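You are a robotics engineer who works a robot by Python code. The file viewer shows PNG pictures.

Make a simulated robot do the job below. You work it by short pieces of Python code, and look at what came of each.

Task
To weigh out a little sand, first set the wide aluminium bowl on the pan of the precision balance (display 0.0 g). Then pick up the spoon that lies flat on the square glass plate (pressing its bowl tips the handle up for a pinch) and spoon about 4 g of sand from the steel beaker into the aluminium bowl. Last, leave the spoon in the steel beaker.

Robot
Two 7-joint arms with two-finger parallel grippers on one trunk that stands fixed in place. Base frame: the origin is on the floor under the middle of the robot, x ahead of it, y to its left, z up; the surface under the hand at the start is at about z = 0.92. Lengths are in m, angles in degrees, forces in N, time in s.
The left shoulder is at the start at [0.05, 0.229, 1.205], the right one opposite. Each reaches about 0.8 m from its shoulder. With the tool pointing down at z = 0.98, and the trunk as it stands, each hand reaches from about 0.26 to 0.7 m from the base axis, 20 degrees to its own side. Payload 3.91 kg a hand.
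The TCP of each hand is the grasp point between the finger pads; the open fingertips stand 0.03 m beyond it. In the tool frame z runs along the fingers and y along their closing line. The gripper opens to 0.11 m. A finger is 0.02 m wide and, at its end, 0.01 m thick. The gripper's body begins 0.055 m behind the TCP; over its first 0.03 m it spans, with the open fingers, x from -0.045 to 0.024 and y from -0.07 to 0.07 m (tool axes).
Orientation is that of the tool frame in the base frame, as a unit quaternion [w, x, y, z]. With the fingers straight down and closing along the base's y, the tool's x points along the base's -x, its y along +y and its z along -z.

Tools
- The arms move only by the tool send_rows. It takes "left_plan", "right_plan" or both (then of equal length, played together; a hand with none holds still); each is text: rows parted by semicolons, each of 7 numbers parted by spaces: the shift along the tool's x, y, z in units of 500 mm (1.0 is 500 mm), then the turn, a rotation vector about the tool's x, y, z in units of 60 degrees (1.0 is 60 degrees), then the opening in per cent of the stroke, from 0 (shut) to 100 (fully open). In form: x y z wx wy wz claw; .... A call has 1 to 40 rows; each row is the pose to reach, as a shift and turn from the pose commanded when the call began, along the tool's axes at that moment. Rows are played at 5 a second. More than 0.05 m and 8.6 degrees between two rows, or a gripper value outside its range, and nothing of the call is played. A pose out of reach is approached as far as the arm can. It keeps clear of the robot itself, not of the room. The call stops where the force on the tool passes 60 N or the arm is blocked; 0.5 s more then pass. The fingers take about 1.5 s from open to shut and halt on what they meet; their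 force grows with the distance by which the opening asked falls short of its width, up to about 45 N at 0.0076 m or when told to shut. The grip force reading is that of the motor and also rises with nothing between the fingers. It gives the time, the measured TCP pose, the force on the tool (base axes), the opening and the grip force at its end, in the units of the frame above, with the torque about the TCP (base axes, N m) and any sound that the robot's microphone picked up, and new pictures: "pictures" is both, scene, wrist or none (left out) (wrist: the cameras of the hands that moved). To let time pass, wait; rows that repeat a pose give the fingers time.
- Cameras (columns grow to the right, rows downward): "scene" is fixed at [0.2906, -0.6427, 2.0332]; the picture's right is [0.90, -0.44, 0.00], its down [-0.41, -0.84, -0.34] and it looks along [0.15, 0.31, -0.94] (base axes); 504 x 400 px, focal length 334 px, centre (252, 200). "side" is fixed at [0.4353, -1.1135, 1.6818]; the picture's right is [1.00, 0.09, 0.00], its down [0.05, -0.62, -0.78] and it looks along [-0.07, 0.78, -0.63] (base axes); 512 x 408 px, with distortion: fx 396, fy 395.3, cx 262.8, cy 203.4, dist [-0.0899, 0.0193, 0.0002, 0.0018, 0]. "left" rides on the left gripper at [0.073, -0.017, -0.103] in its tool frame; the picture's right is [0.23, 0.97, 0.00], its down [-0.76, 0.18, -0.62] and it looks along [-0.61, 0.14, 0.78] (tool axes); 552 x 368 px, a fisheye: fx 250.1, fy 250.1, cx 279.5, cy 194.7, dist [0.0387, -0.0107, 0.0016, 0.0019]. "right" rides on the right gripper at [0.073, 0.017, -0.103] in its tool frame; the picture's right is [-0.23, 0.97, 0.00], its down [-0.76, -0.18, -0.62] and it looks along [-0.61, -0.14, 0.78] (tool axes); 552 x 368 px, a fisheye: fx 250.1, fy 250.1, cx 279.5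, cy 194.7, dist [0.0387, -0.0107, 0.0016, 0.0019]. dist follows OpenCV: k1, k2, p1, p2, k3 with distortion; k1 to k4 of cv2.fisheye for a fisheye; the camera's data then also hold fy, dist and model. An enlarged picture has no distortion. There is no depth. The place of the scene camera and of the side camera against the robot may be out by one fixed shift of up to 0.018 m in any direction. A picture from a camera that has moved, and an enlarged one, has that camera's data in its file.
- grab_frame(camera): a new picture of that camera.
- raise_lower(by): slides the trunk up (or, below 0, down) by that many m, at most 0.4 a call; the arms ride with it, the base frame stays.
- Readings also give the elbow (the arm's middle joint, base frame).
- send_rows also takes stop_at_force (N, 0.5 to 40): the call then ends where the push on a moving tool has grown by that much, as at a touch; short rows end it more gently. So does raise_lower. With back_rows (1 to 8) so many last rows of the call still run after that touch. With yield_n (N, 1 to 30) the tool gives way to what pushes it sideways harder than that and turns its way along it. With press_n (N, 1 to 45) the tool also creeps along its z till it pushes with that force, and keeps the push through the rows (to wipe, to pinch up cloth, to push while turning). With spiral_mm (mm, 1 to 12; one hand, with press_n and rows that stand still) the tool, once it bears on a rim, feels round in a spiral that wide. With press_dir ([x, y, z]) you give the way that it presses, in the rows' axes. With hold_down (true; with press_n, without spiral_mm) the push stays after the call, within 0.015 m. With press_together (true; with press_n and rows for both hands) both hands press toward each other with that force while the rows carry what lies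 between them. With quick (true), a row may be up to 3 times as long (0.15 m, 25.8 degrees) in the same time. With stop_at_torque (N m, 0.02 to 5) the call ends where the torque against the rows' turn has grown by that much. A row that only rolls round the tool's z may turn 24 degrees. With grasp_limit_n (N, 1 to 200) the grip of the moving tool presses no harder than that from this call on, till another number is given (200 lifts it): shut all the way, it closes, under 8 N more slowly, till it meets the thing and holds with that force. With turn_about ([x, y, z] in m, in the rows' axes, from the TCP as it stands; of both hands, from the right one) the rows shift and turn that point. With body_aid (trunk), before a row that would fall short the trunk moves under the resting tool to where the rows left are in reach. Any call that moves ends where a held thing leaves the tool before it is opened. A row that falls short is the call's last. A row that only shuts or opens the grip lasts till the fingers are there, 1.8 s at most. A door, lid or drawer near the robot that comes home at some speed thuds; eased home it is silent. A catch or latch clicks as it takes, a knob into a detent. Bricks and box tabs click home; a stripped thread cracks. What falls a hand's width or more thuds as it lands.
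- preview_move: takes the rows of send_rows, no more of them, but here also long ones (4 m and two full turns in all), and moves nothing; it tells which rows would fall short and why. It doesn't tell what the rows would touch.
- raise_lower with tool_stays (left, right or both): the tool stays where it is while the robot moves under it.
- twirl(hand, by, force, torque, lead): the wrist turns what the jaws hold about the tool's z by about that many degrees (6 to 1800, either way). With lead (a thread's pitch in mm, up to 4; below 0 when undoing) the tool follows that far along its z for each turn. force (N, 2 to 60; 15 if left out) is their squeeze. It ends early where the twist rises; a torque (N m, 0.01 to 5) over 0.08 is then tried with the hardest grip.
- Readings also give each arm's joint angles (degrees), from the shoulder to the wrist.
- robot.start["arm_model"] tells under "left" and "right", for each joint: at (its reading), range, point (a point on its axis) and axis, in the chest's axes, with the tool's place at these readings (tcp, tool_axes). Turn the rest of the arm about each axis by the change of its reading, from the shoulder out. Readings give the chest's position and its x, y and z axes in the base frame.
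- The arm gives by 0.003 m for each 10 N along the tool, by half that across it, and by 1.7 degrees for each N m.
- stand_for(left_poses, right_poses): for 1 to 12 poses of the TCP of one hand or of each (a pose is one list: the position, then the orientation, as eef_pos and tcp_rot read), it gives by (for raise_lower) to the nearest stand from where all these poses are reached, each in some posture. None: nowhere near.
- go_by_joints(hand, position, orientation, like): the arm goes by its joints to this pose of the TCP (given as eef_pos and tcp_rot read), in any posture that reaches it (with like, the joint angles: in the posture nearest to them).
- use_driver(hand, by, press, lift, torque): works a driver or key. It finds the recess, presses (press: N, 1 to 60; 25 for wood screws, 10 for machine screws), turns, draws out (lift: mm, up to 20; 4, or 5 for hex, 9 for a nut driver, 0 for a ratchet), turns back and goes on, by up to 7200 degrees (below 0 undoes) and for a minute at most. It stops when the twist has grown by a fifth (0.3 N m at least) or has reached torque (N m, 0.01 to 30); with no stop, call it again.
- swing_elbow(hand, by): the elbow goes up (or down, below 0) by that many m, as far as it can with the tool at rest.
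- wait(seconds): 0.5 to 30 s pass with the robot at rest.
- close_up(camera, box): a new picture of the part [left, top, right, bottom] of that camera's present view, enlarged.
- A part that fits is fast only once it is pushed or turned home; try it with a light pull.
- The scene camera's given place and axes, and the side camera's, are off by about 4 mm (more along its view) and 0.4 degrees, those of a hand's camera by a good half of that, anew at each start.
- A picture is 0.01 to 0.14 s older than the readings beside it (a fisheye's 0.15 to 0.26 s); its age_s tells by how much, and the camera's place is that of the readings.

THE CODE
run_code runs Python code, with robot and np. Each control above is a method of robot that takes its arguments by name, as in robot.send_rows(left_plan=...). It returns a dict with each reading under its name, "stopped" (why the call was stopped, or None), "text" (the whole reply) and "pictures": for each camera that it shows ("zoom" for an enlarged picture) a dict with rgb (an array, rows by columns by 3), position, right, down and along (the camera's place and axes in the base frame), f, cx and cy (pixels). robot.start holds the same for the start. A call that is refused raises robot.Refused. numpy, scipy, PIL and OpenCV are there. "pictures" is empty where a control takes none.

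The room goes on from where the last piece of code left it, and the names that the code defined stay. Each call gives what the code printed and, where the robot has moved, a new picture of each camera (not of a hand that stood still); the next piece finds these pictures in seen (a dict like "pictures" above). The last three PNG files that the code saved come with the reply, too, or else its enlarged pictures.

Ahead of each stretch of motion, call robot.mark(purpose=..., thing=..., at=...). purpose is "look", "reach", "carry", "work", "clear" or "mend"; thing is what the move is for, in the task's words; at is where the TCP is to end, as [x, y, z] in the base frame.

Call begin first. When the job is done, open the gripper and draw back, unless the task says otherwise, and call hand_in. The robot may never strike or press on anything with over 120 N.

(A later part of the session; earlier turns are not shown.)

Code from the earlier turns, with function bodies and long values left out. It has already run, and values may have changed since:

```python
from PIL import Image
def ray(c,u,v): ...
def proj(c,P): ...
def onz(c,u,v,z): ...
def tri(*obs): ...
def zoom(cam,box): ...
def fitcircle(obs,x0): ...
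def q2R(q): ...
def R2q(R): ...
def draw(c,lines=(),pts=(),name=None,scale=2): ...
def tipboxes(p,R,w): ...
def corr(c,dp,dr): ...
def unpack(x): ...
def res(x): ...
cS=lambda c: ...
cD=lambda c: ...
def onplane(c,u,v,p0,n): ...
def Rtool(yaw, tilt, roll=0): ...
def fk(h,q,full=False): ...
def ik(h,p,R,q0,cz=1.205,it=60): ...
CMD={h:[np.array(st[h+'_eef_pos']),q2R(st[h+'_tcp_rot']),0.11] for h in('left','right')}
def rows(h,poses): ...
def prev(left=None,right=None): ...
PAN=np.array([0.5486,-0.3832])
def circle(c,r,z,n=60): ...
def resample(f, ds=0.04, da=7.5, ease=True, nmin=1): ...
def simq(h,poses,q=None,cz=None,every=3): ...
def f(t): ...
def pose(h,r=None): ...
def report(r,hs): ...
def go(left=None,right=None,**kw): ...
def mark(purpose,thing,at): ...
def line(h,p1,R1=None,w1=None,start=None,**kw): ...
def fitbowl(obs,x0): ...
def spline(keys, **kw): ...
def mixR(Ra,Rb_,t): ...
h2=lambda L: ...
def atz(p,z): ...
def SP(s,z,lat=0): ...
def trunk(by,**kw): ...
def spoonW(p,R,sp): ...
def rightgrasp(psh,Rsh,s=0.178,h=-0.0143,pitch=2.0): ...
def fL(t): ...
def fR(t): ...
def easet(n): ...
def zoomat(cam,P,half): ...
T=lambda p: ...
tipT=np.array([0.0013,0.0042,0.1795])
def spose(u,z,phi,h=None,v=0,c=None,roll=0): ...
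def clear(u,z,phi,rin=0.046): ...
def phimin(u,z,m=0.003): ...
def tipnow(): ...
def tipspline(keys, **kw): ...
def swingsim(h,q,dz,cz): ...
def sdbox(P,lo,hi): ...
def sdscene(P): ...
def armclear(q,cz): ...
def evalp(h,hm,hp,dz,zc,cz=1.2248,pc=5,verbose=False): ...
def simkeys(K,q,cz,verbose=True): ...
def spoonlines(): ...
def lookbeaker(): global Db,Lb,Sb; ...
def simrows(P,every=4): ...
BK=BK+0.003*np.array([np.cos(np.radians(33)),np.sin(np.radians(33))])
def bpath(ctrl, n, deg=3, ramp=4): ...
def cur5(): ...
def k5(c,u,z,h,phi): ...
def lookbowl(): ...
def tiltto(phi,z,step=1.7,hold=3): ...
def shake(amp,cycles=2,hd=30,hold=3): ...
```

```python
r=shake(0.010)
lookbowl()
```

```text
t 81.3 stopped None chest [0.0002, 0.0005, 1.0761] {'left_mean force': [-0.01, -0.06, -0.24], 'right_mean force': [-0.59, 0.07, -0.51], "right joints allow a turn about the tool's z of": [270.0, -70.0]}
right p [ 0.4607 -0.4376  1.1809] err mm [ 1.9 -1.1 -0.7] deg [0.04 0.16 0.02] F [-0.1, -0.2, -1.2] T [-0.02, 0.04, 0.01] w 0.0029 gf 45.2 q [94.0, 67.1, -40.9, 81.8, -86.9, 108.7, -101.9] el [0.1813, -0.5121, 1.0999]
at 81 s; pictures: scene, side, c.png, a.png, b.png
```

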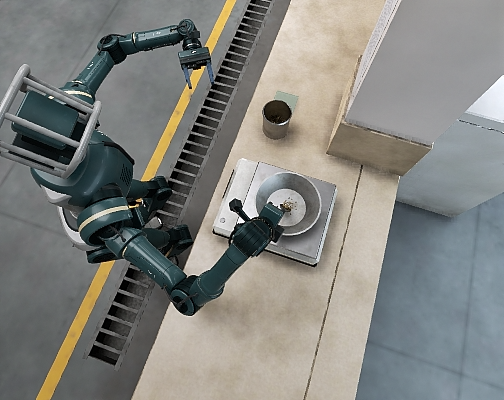

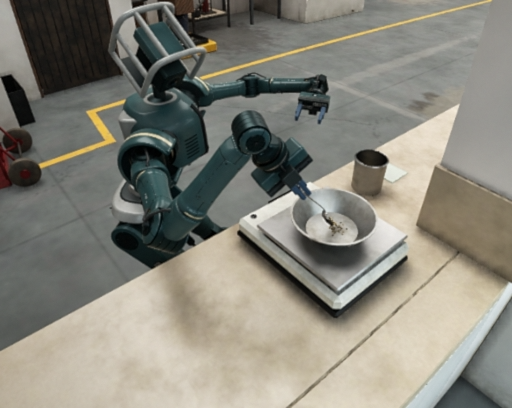

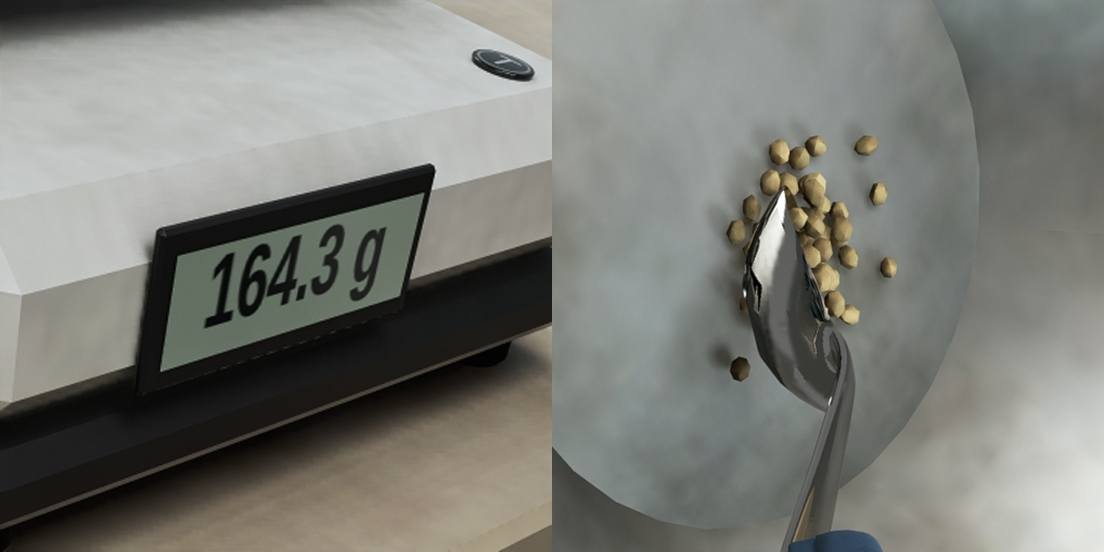

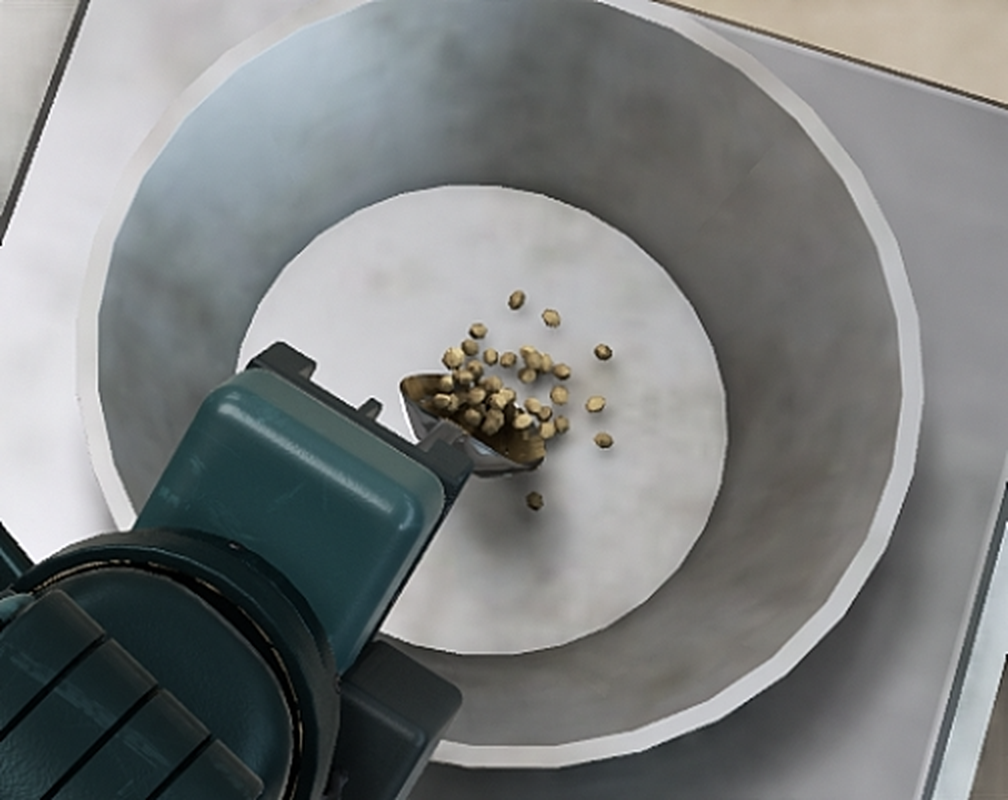

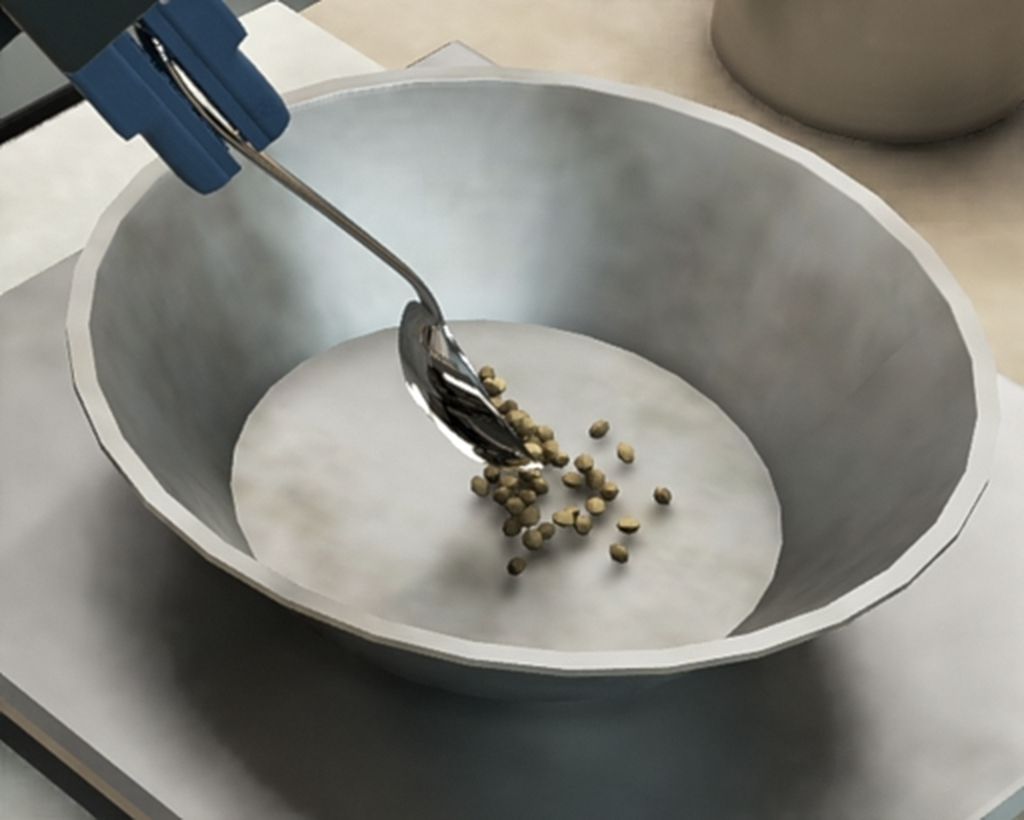

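```python
Pb=bpath([cur5(),k5(PAN,.002,1.045,30,42),k5(PAN,.002,1.085,31,27)],14,ramp=4)
ctrlR=[k5(PAN,.002,1.085,31,27),k5(PAN*.85+BK*.15,.005,1.115,32,25),k5(PAN*.5+BK*.5,.01,1.115,35,25),k5(PAN*.05+BK*.95,.015,1.10,37,27),k5(BK,.017,1.06,37,30),k5(BK,.018,1.02,37,36)]
Pr=bpath(ctrlR,20)
Pd=bpath([ctrlR[-1],k5(BK,.02,.97,37,52),k5(BK,.028,.94,37,56)],10)
o=simrows(Pb+Pr+Pd,every=3);t=prev(right=Pb+Pr+Pd[1::2]);print(t)
assert o[:,8:].min()>0.015 and 'every row' in t
mark('carry','spoon',Pd[-1][0])
r=go(right=Pb)
lookbowl()
```

```text
0 [  94.   68.  -40.   83.  -86.  108. -101.] 0.0001 [ 0.18 -0.51  1.1 ] [0.106 0.184 0.118]
3 [  88.   75.  -38.   88.  -81.  100. -102.] 0.0 [ 0.14 -0.53  1.09] [0.101 0.18  0.107]
6 [  79.   86.  -36.   94.  -71.   85. -106.] 0.0 [ 0.08 -0.54  1.09] [0.099 0.179 0.105]
9 [  74.   97.  -40.   97.  -59.   71. -114.] 0.0 [ 0.03 -0.54  1.1 ] [0.101 0.18  0.116]
12 [  75.  102.  -45.   99.  -51.   63. -120.] 0.0002 [ 0.01 -0.54  1.1 ] [0.103 0.182 0.121]
15 [  75.  100.  -44.  100.  -53.   63. -118.] 0.0 [ 0.01 -0.54  1.1 ] [0.101 0.178 0.12 ]
18 [  75.   91.  -39.  103.  -62.   62. -106.] 0.0 [ 0.06 -0.54  1.09] [0.101 0.157 0.109]
21 [ 78.  78. -38. 106. -76.  64. -93.] 0.0 [ 0.13 -0.53  1.08] [0.094 0.136 0.095]
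24 [ 82.  65. -42. 106. -88.  66. -84.] 0.0 [ 0.19 -0.5   1.07] [0.091 0.127 0.091]
27 [ 86.  53. -48. 102. -98.  66. -78.] 0.0 [ 0.25 -0.47  1.07] [0.088 0.124 0.087]
30 [  86.   44.  -54.   98. -103.   68.  -75.] 0.0 [ 0.29 -0.43  1.07] [0.09  0.113 0.048]
33 [  87.   41.  -56.   95. -103.   70.  -76.] 0.0 [ 0.29 -0.42  1.07] [0.087 0.107 0.039]
36 [  89.   38.  -57.   91. -102.   74.  -77.] 0.0 [ 0.3  -0.41  1.08] [0.093 0.114 0.033]
39 [  93.   30.  -61.   78. -101.   81.  -81.] 0.0 [ 0.33 -0.37  1.1 ] [0.097 0.128 0.032]
42 [  94.   25.  -64.   70. -101.   84.  -83.] 0.0001 [ 0.34 -0.34  1.11] [0.095 0.133 0.04 ]
43 [  94.   25.  -64.   70. -101.   84.  -84.] 0.0 [ 0.34 -0.34  1.11] [0.094 0.133 0.04 ]
clr [0.087 0.107 0.03 ] step 5.2
every row is in reach
t 84.4 stopped None chest [-0.0013, 0.0002, 1.0804] {"right joints allow a turn about the tool's z of": [350.0, -50.0]}
right p [ 0.4131 -0.4687  1.1621] err mm [ 0.8 -2.1 -0.6] deg [ 0.07  0.25 -0.14] F [-1.3, 0.2, -0.5] T [-0.01, 0.02, 0.01] w 0.0029 gf 44.6 q [74.7, 102.3, -46.3, 98.8, -50.4, 62.6, -120.7] el [0.0028, -0.5369, 1.1064]
at 85 s; pictures: scene, right, side, c.png, a.png, b.png
```

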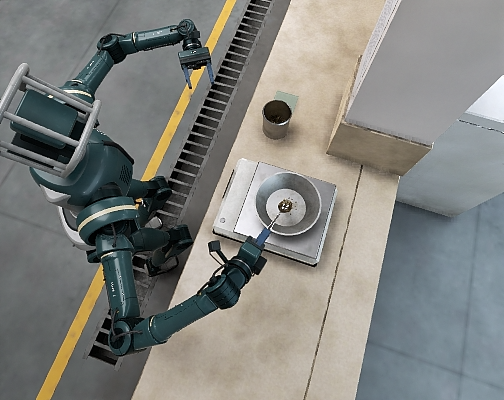

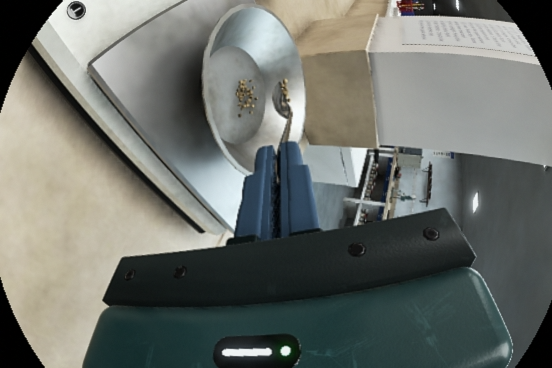

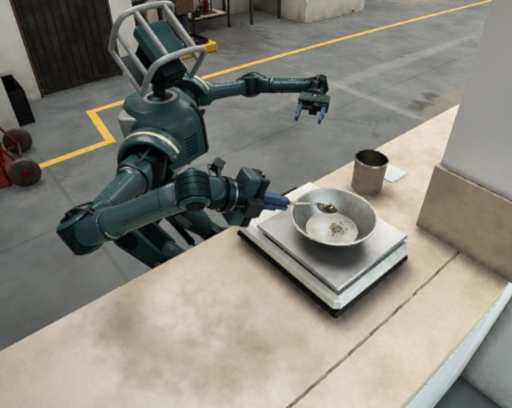

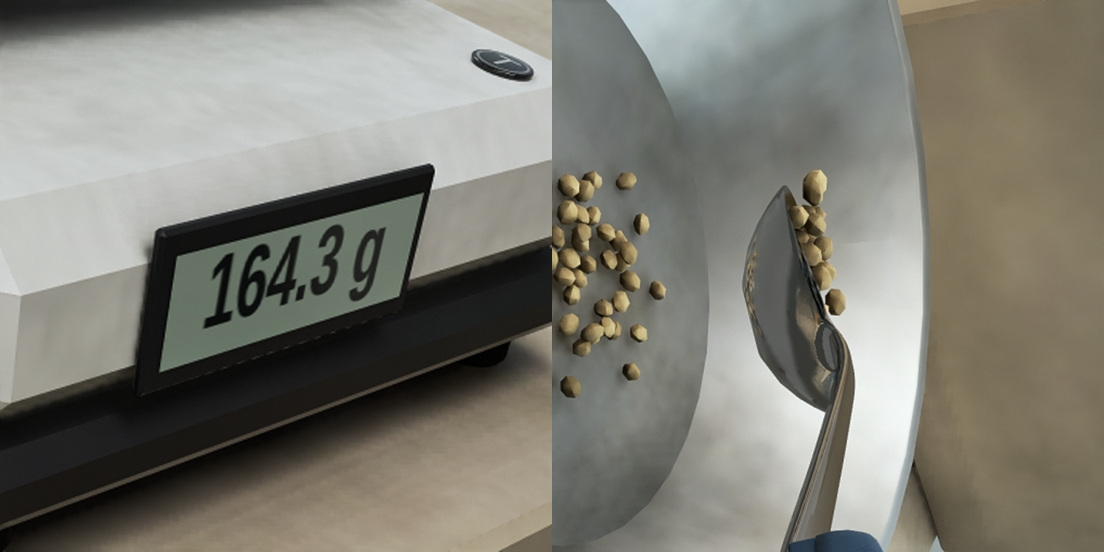

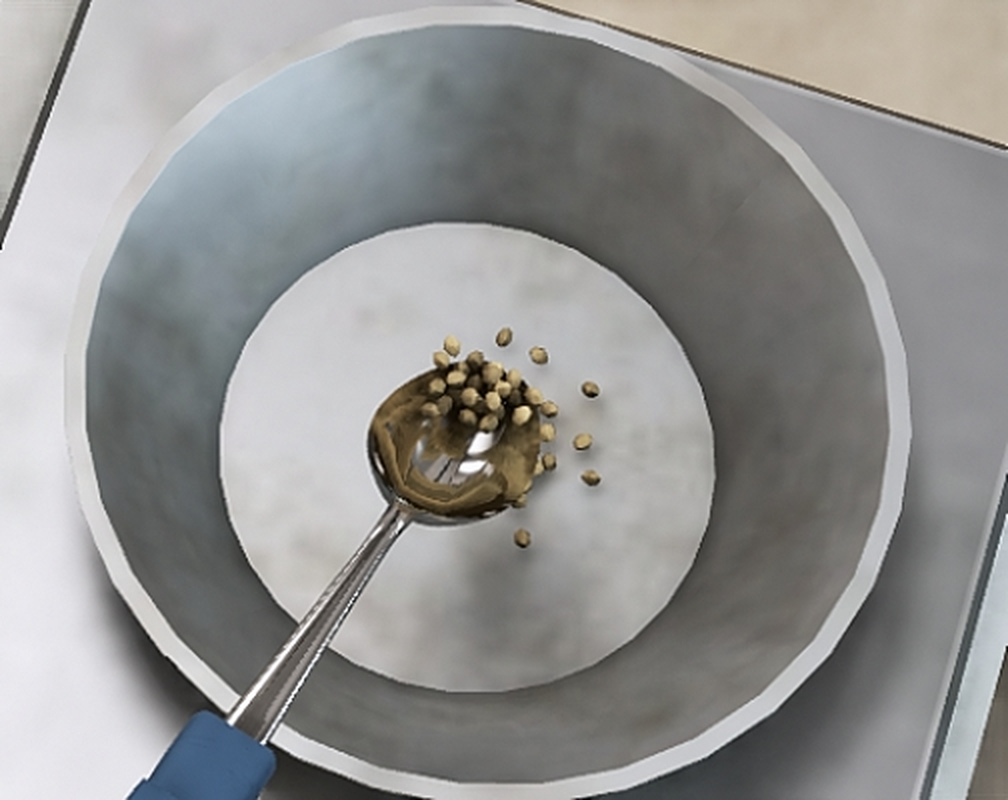

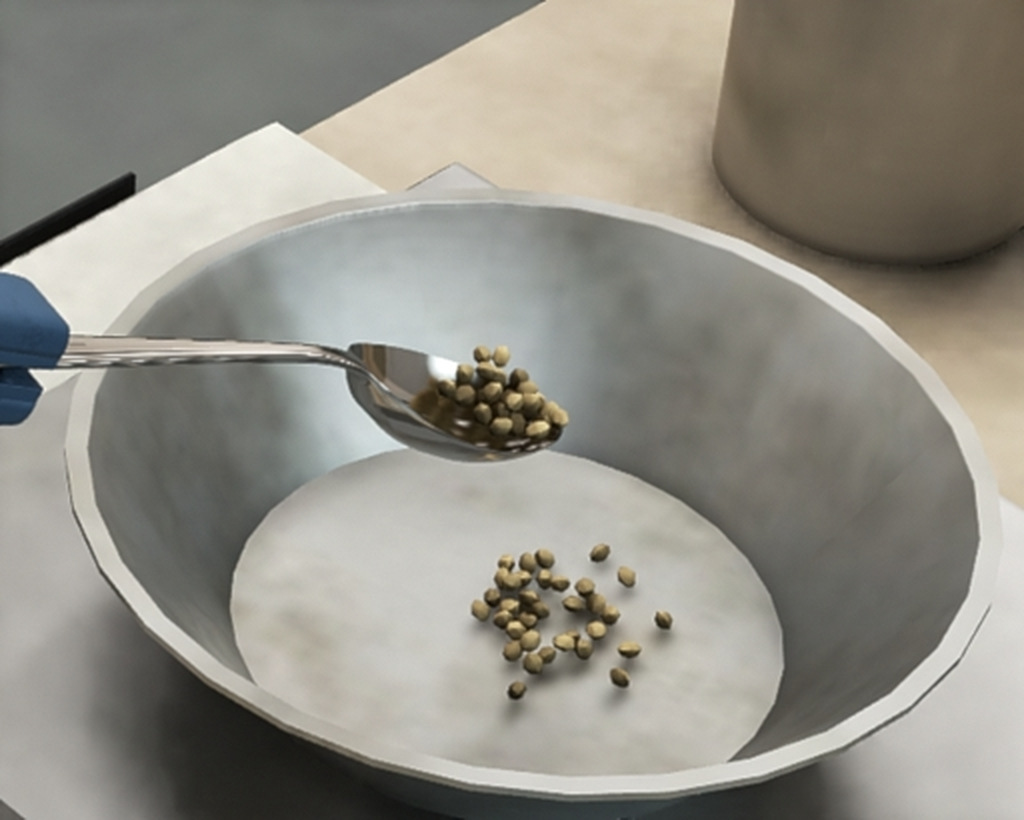

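```python
phiE=phimin(0.036,0.936,0.0015);print(phiE)
ctrl=[cur5()]+ctrlR[1:]+[k5(BK,.022,.975,37,51),k5(BK,.029,.950,37,54.5)]
P=bpath(ctrl,28)
e37=np.array([np.cos(np.radians(37)),np.sin(np.radians(37))])
cl=[]
for p,R,w in P[-10:]:
    t=p+R@tipT;cl.append(round(clear((t[:2]-BK)@e37,t[2],-np.degrees(np.arcsin(R[2,2]))),4));print(np.round(t[:2]-BK,4),round(t[2],3),cl[-1])
assert min(cl)>0.002
Pe=[spose(.031,.946,54.5),spose(.033,.942,54.3),spose(.035,.9385,max(54,phiE)),spose(.036,.936,phiE)]
mark('carry','spoon',Pe[-1][0])
r=go(right=P+Pe);print(tipnow())
lookbeaker()
```

```text
51.75
[0.0089 0.0006] 1.077 0.0562
[0.0125 0.0079] 1.058 0.0441
[0.0139 0.0103] 1.038 0.0333
[0.0148 0.0111] 1.02 0.0253
[0.0157 0.0119] 1.004 0.0233
[0.0171 0.0129] 0.987 0.0217
[0.0191 0.0144] 0.972 0.0179
[0.021  0.0159] 0.96 0.015
[0.0225 0.017 ] 0.953 0.0133
[0.0232 0.0175] 0.95 0.0126
t 91.3 stopped None chest [-0.0012, 0.0, 1.0804] {"right joints allow a turn about the tool's z of": [260.0, -90.0]}
right p [ 0.6268 -0.1099  1.074 ] err mm [ 1.3 -2.5 -0.4] deg [ 0.24  0.25 -0.17] F [-0.3, 0.8, 0.2] T [0.01, 0.05, 0.0] w 0.0029 gf 45.0 q [90.8, 28.4, -63.3, 75.7, -101.9, 78.6, -81.6] el [0.3321, -0.3611, 1.0914]
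{'u': np.float64(0.0354), 'v': np.float64(-0.0023), 'z': np.float64(0.9355), 'phi': np.float64(51.8)}
at 91 s; pictures: scene, right, side, a.png, b.png, c.png
```

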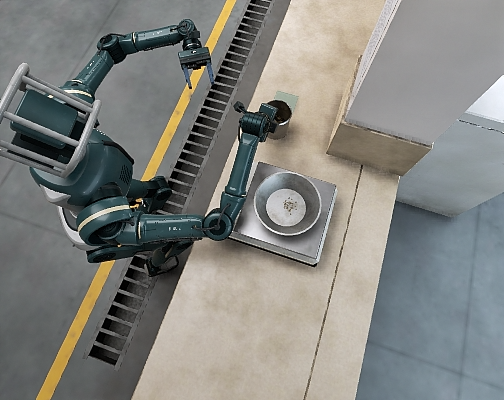

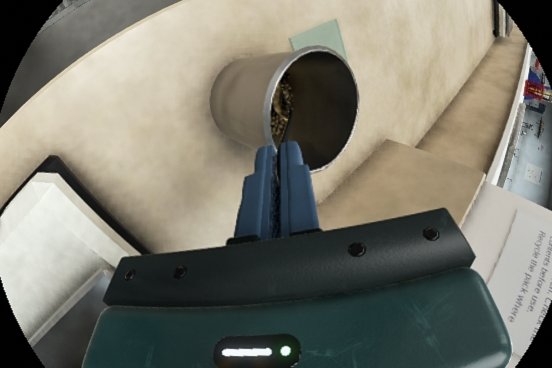

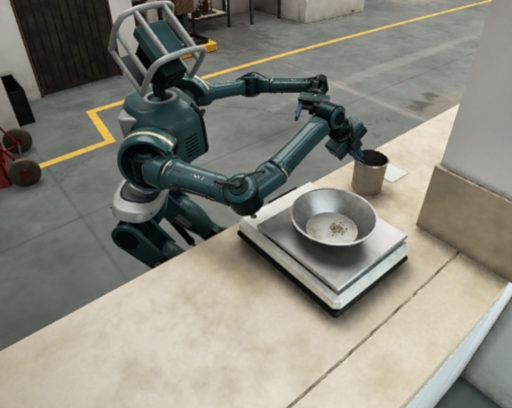

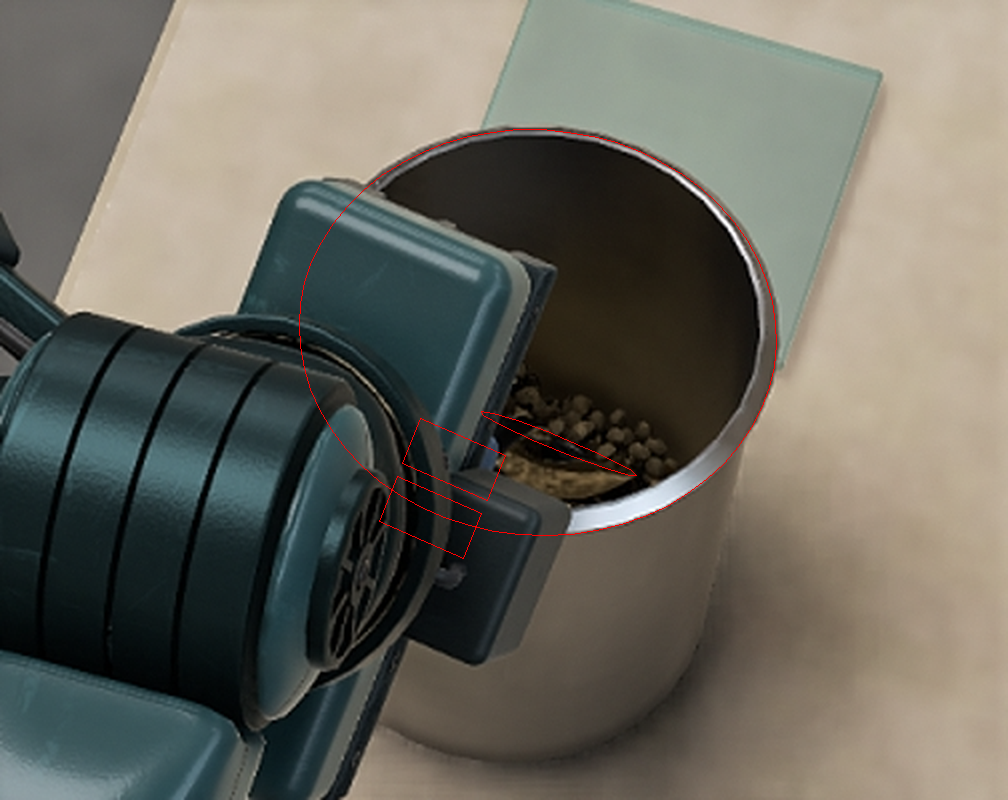

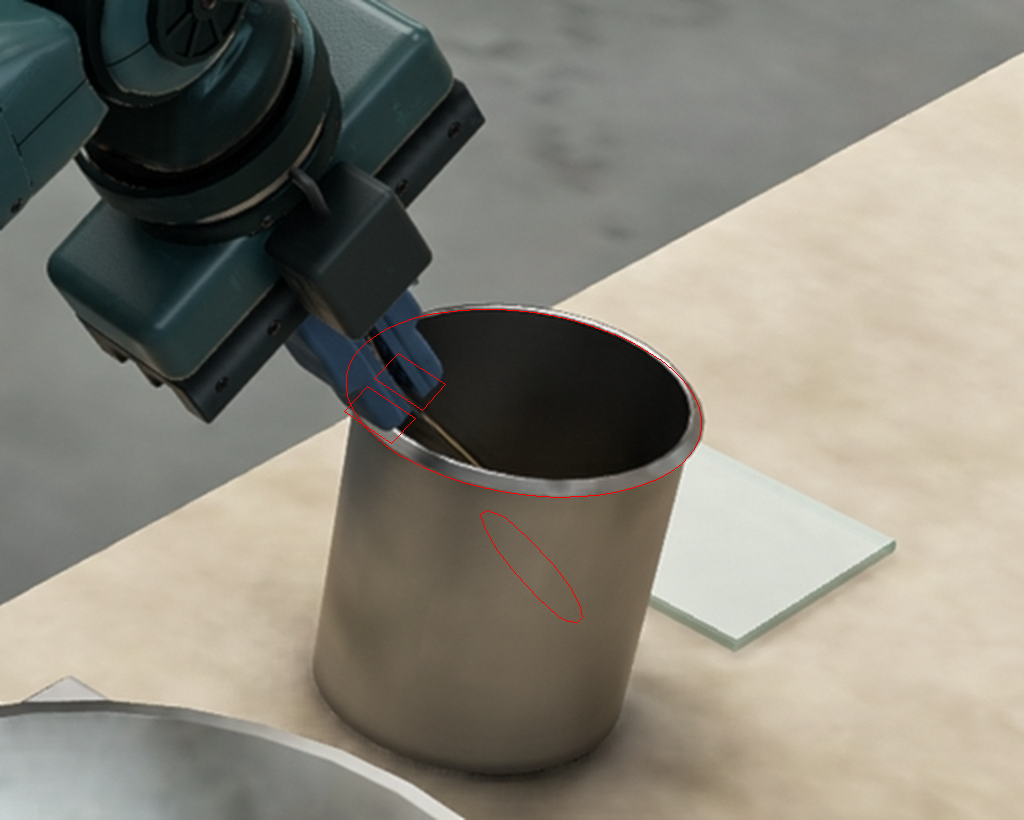

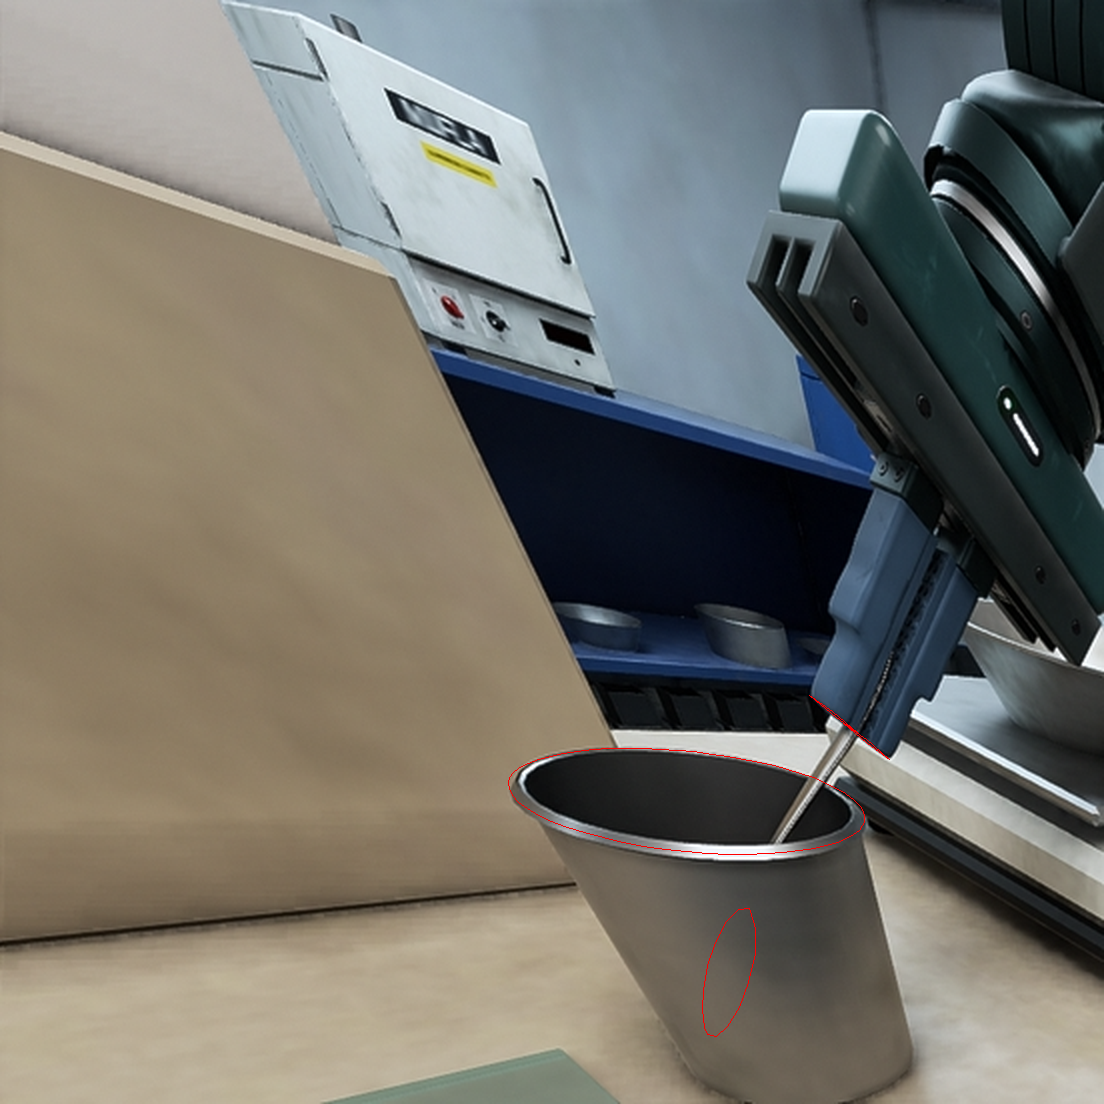

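```python
p0,R0,_=CMD['right']
pe=p0-R0[:,2]*0.13-np.r_[e37,0]*0.035
P=[(p0,R0,0.03)]+spline([(p0,R0,0.03),(p0-R0[:,2]*0.07,R0,0.03),(pe,Rtool(37,90-45,90),0.08)],ds=0.02)
o=simrows(P);t=prev(right=P);print(t)
assert 'every row' in t and o[:,8:].min()>0.015
mark('clear','spoon',pe)
r=go(right=P+[P[-1]]*2)
print(r['text'][-300:])
Ld=zoom('left',[245,30,305,85]);Lk=zoomat('left',np.r_[BK,1.0],62)
im=Image.new('RGB',(1104,552));im.paste(Image.fromarray(Ld['rgb']),(0,0));im.paste(Image.fromarray(Lk['rgb']),(552,0));im.save('c.png')
draw(zoom('side',[265,125,425,270]),name='b.png');draw(zoom('scene',[215,80,365,245]),name='a.png')
```

```text
0 [  91.   28.  -63.   76. -102.   78.  -81.] 0.0 [ 0.33 -0.36  1.09] [0.077 0.116 0.024]
4 [ 95.  32. -61.  80. -99.  84. -80.] 0.0 [ 0.32 -0.38  1.11] [0.106 0.138 0.045]
8 [ 96.  41. -56.  91. -95.  86. -77.] 0.0 [ 0.29 -0.42  1.12] [0.116 0.159 0.07 ]
10 [ 96.  45. -54.  95. -93.  86. -76.] 0.0001 [ 0.28 -0.43  1.12] [0.12  0.165 0.081]
clr [0.077 0.116 0.024] step 3.0
every row is in reach
t 94.9 stopped None chest [-0.0012, 0.0002, 1.0804] {'left_mean force': [-0.13, -0.27, 0.14], 'right_mean force': [-0.35, -0.26, -0.35], "right joints allow a turn about the tool's z of": [250.0, -90.0]}
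right p [ 0.5332 -0.1767  1.1769] err mm [-0.   0.2  0.4] deg [ 0.27  0.33 -0.18] F [-0.8, 0.0, 0.0] T [-0.02, 0.01, 0.01] w 0.0798 gf 0.0 q [96.2, 44.5, -53.8, 94.6, -92.9, 86.4, -75.7] el [0.2799, -0.436, 1.116]
: [96.2, 44.5, -53.8, 94.6, -92.9, 86.4, -75.7]
right_elbow: [0.2799, -0.436, 1.116]
right joints allow a turn about the tool's z of: [250.0, -90.0]
trunk travel left (down, up): [-0.299, 0.204]
chest position: [-0.0012, 0.0002, 1.0804]
chest axes: [[1.0, 0.0, 0.0], [0.0, 1.0, 0.0], [0.0, 0.0, 1.0]]
at 95 s; pictures: scene, right, side, c.png, b.png, a.png
```

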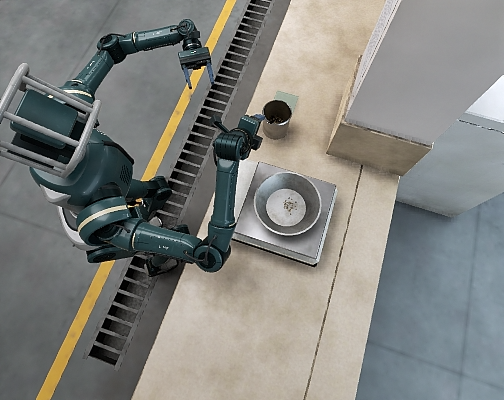

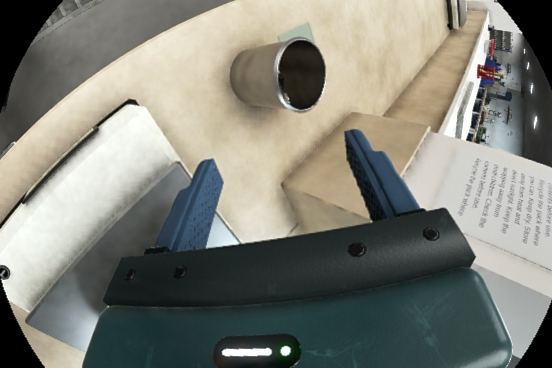

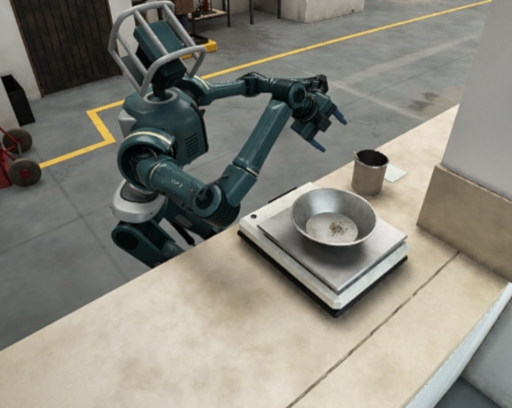

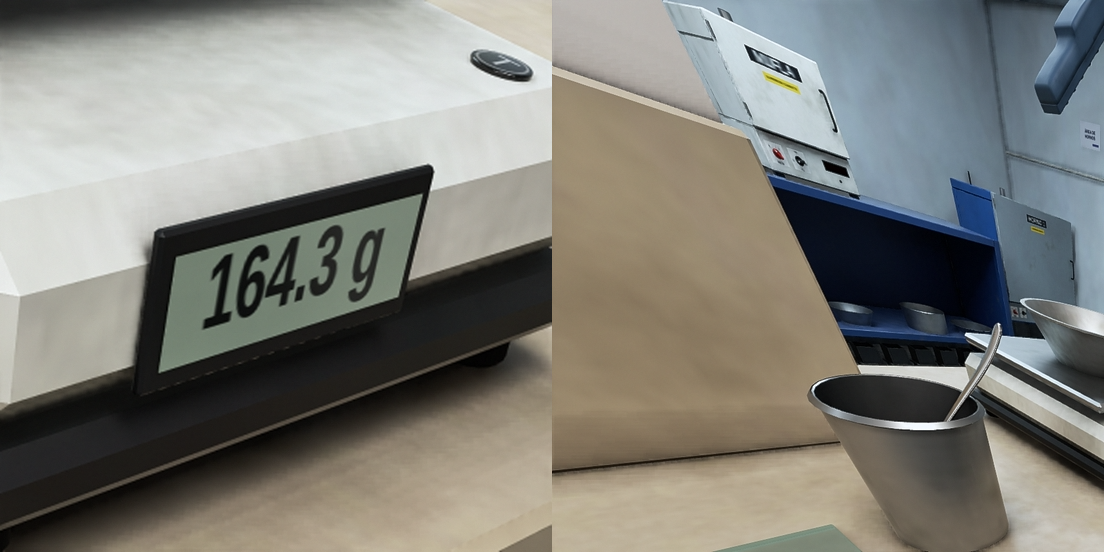

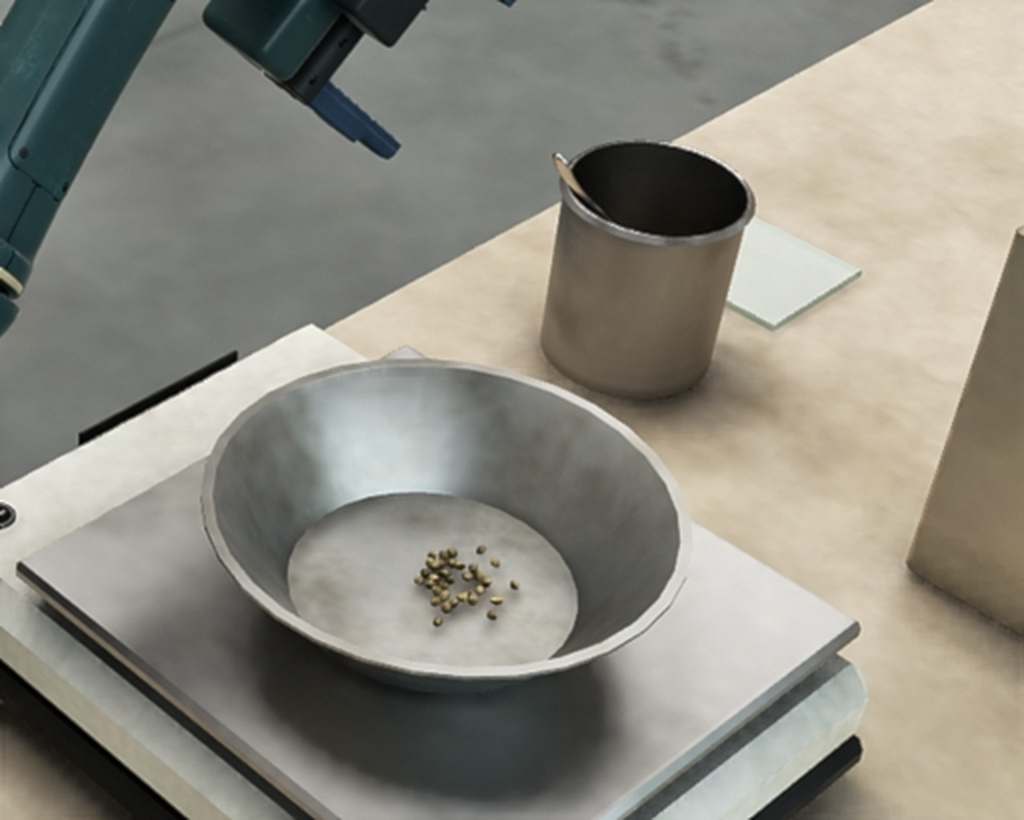

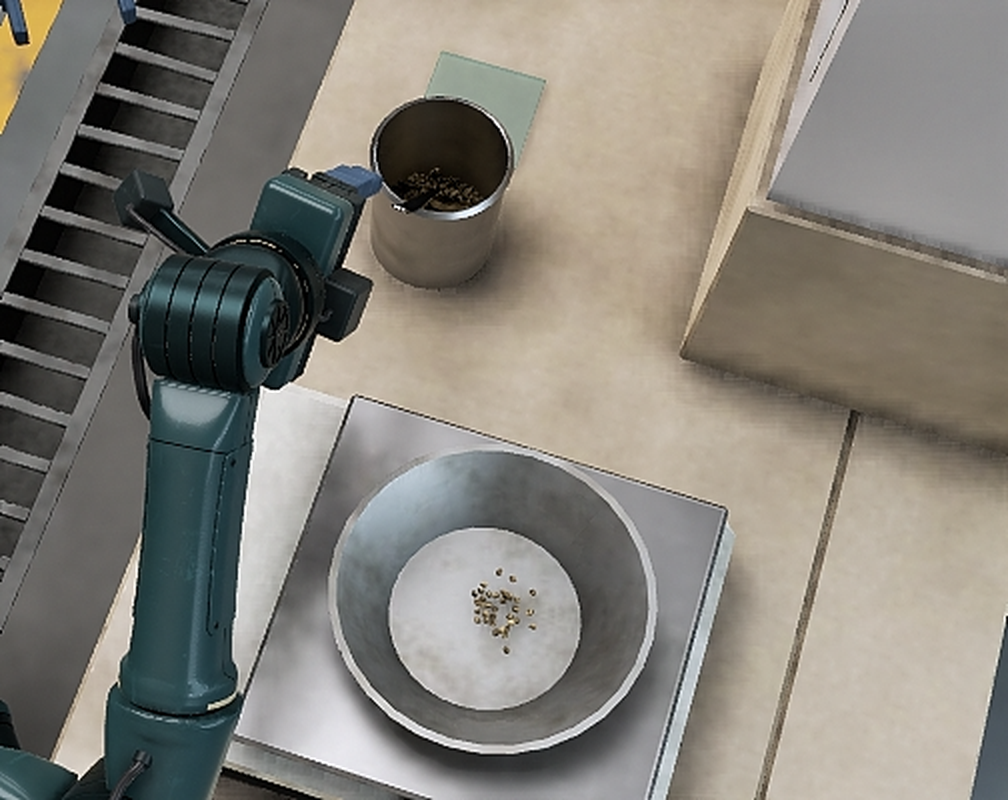

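Request:
hand_in()

```text
Handed in.
```

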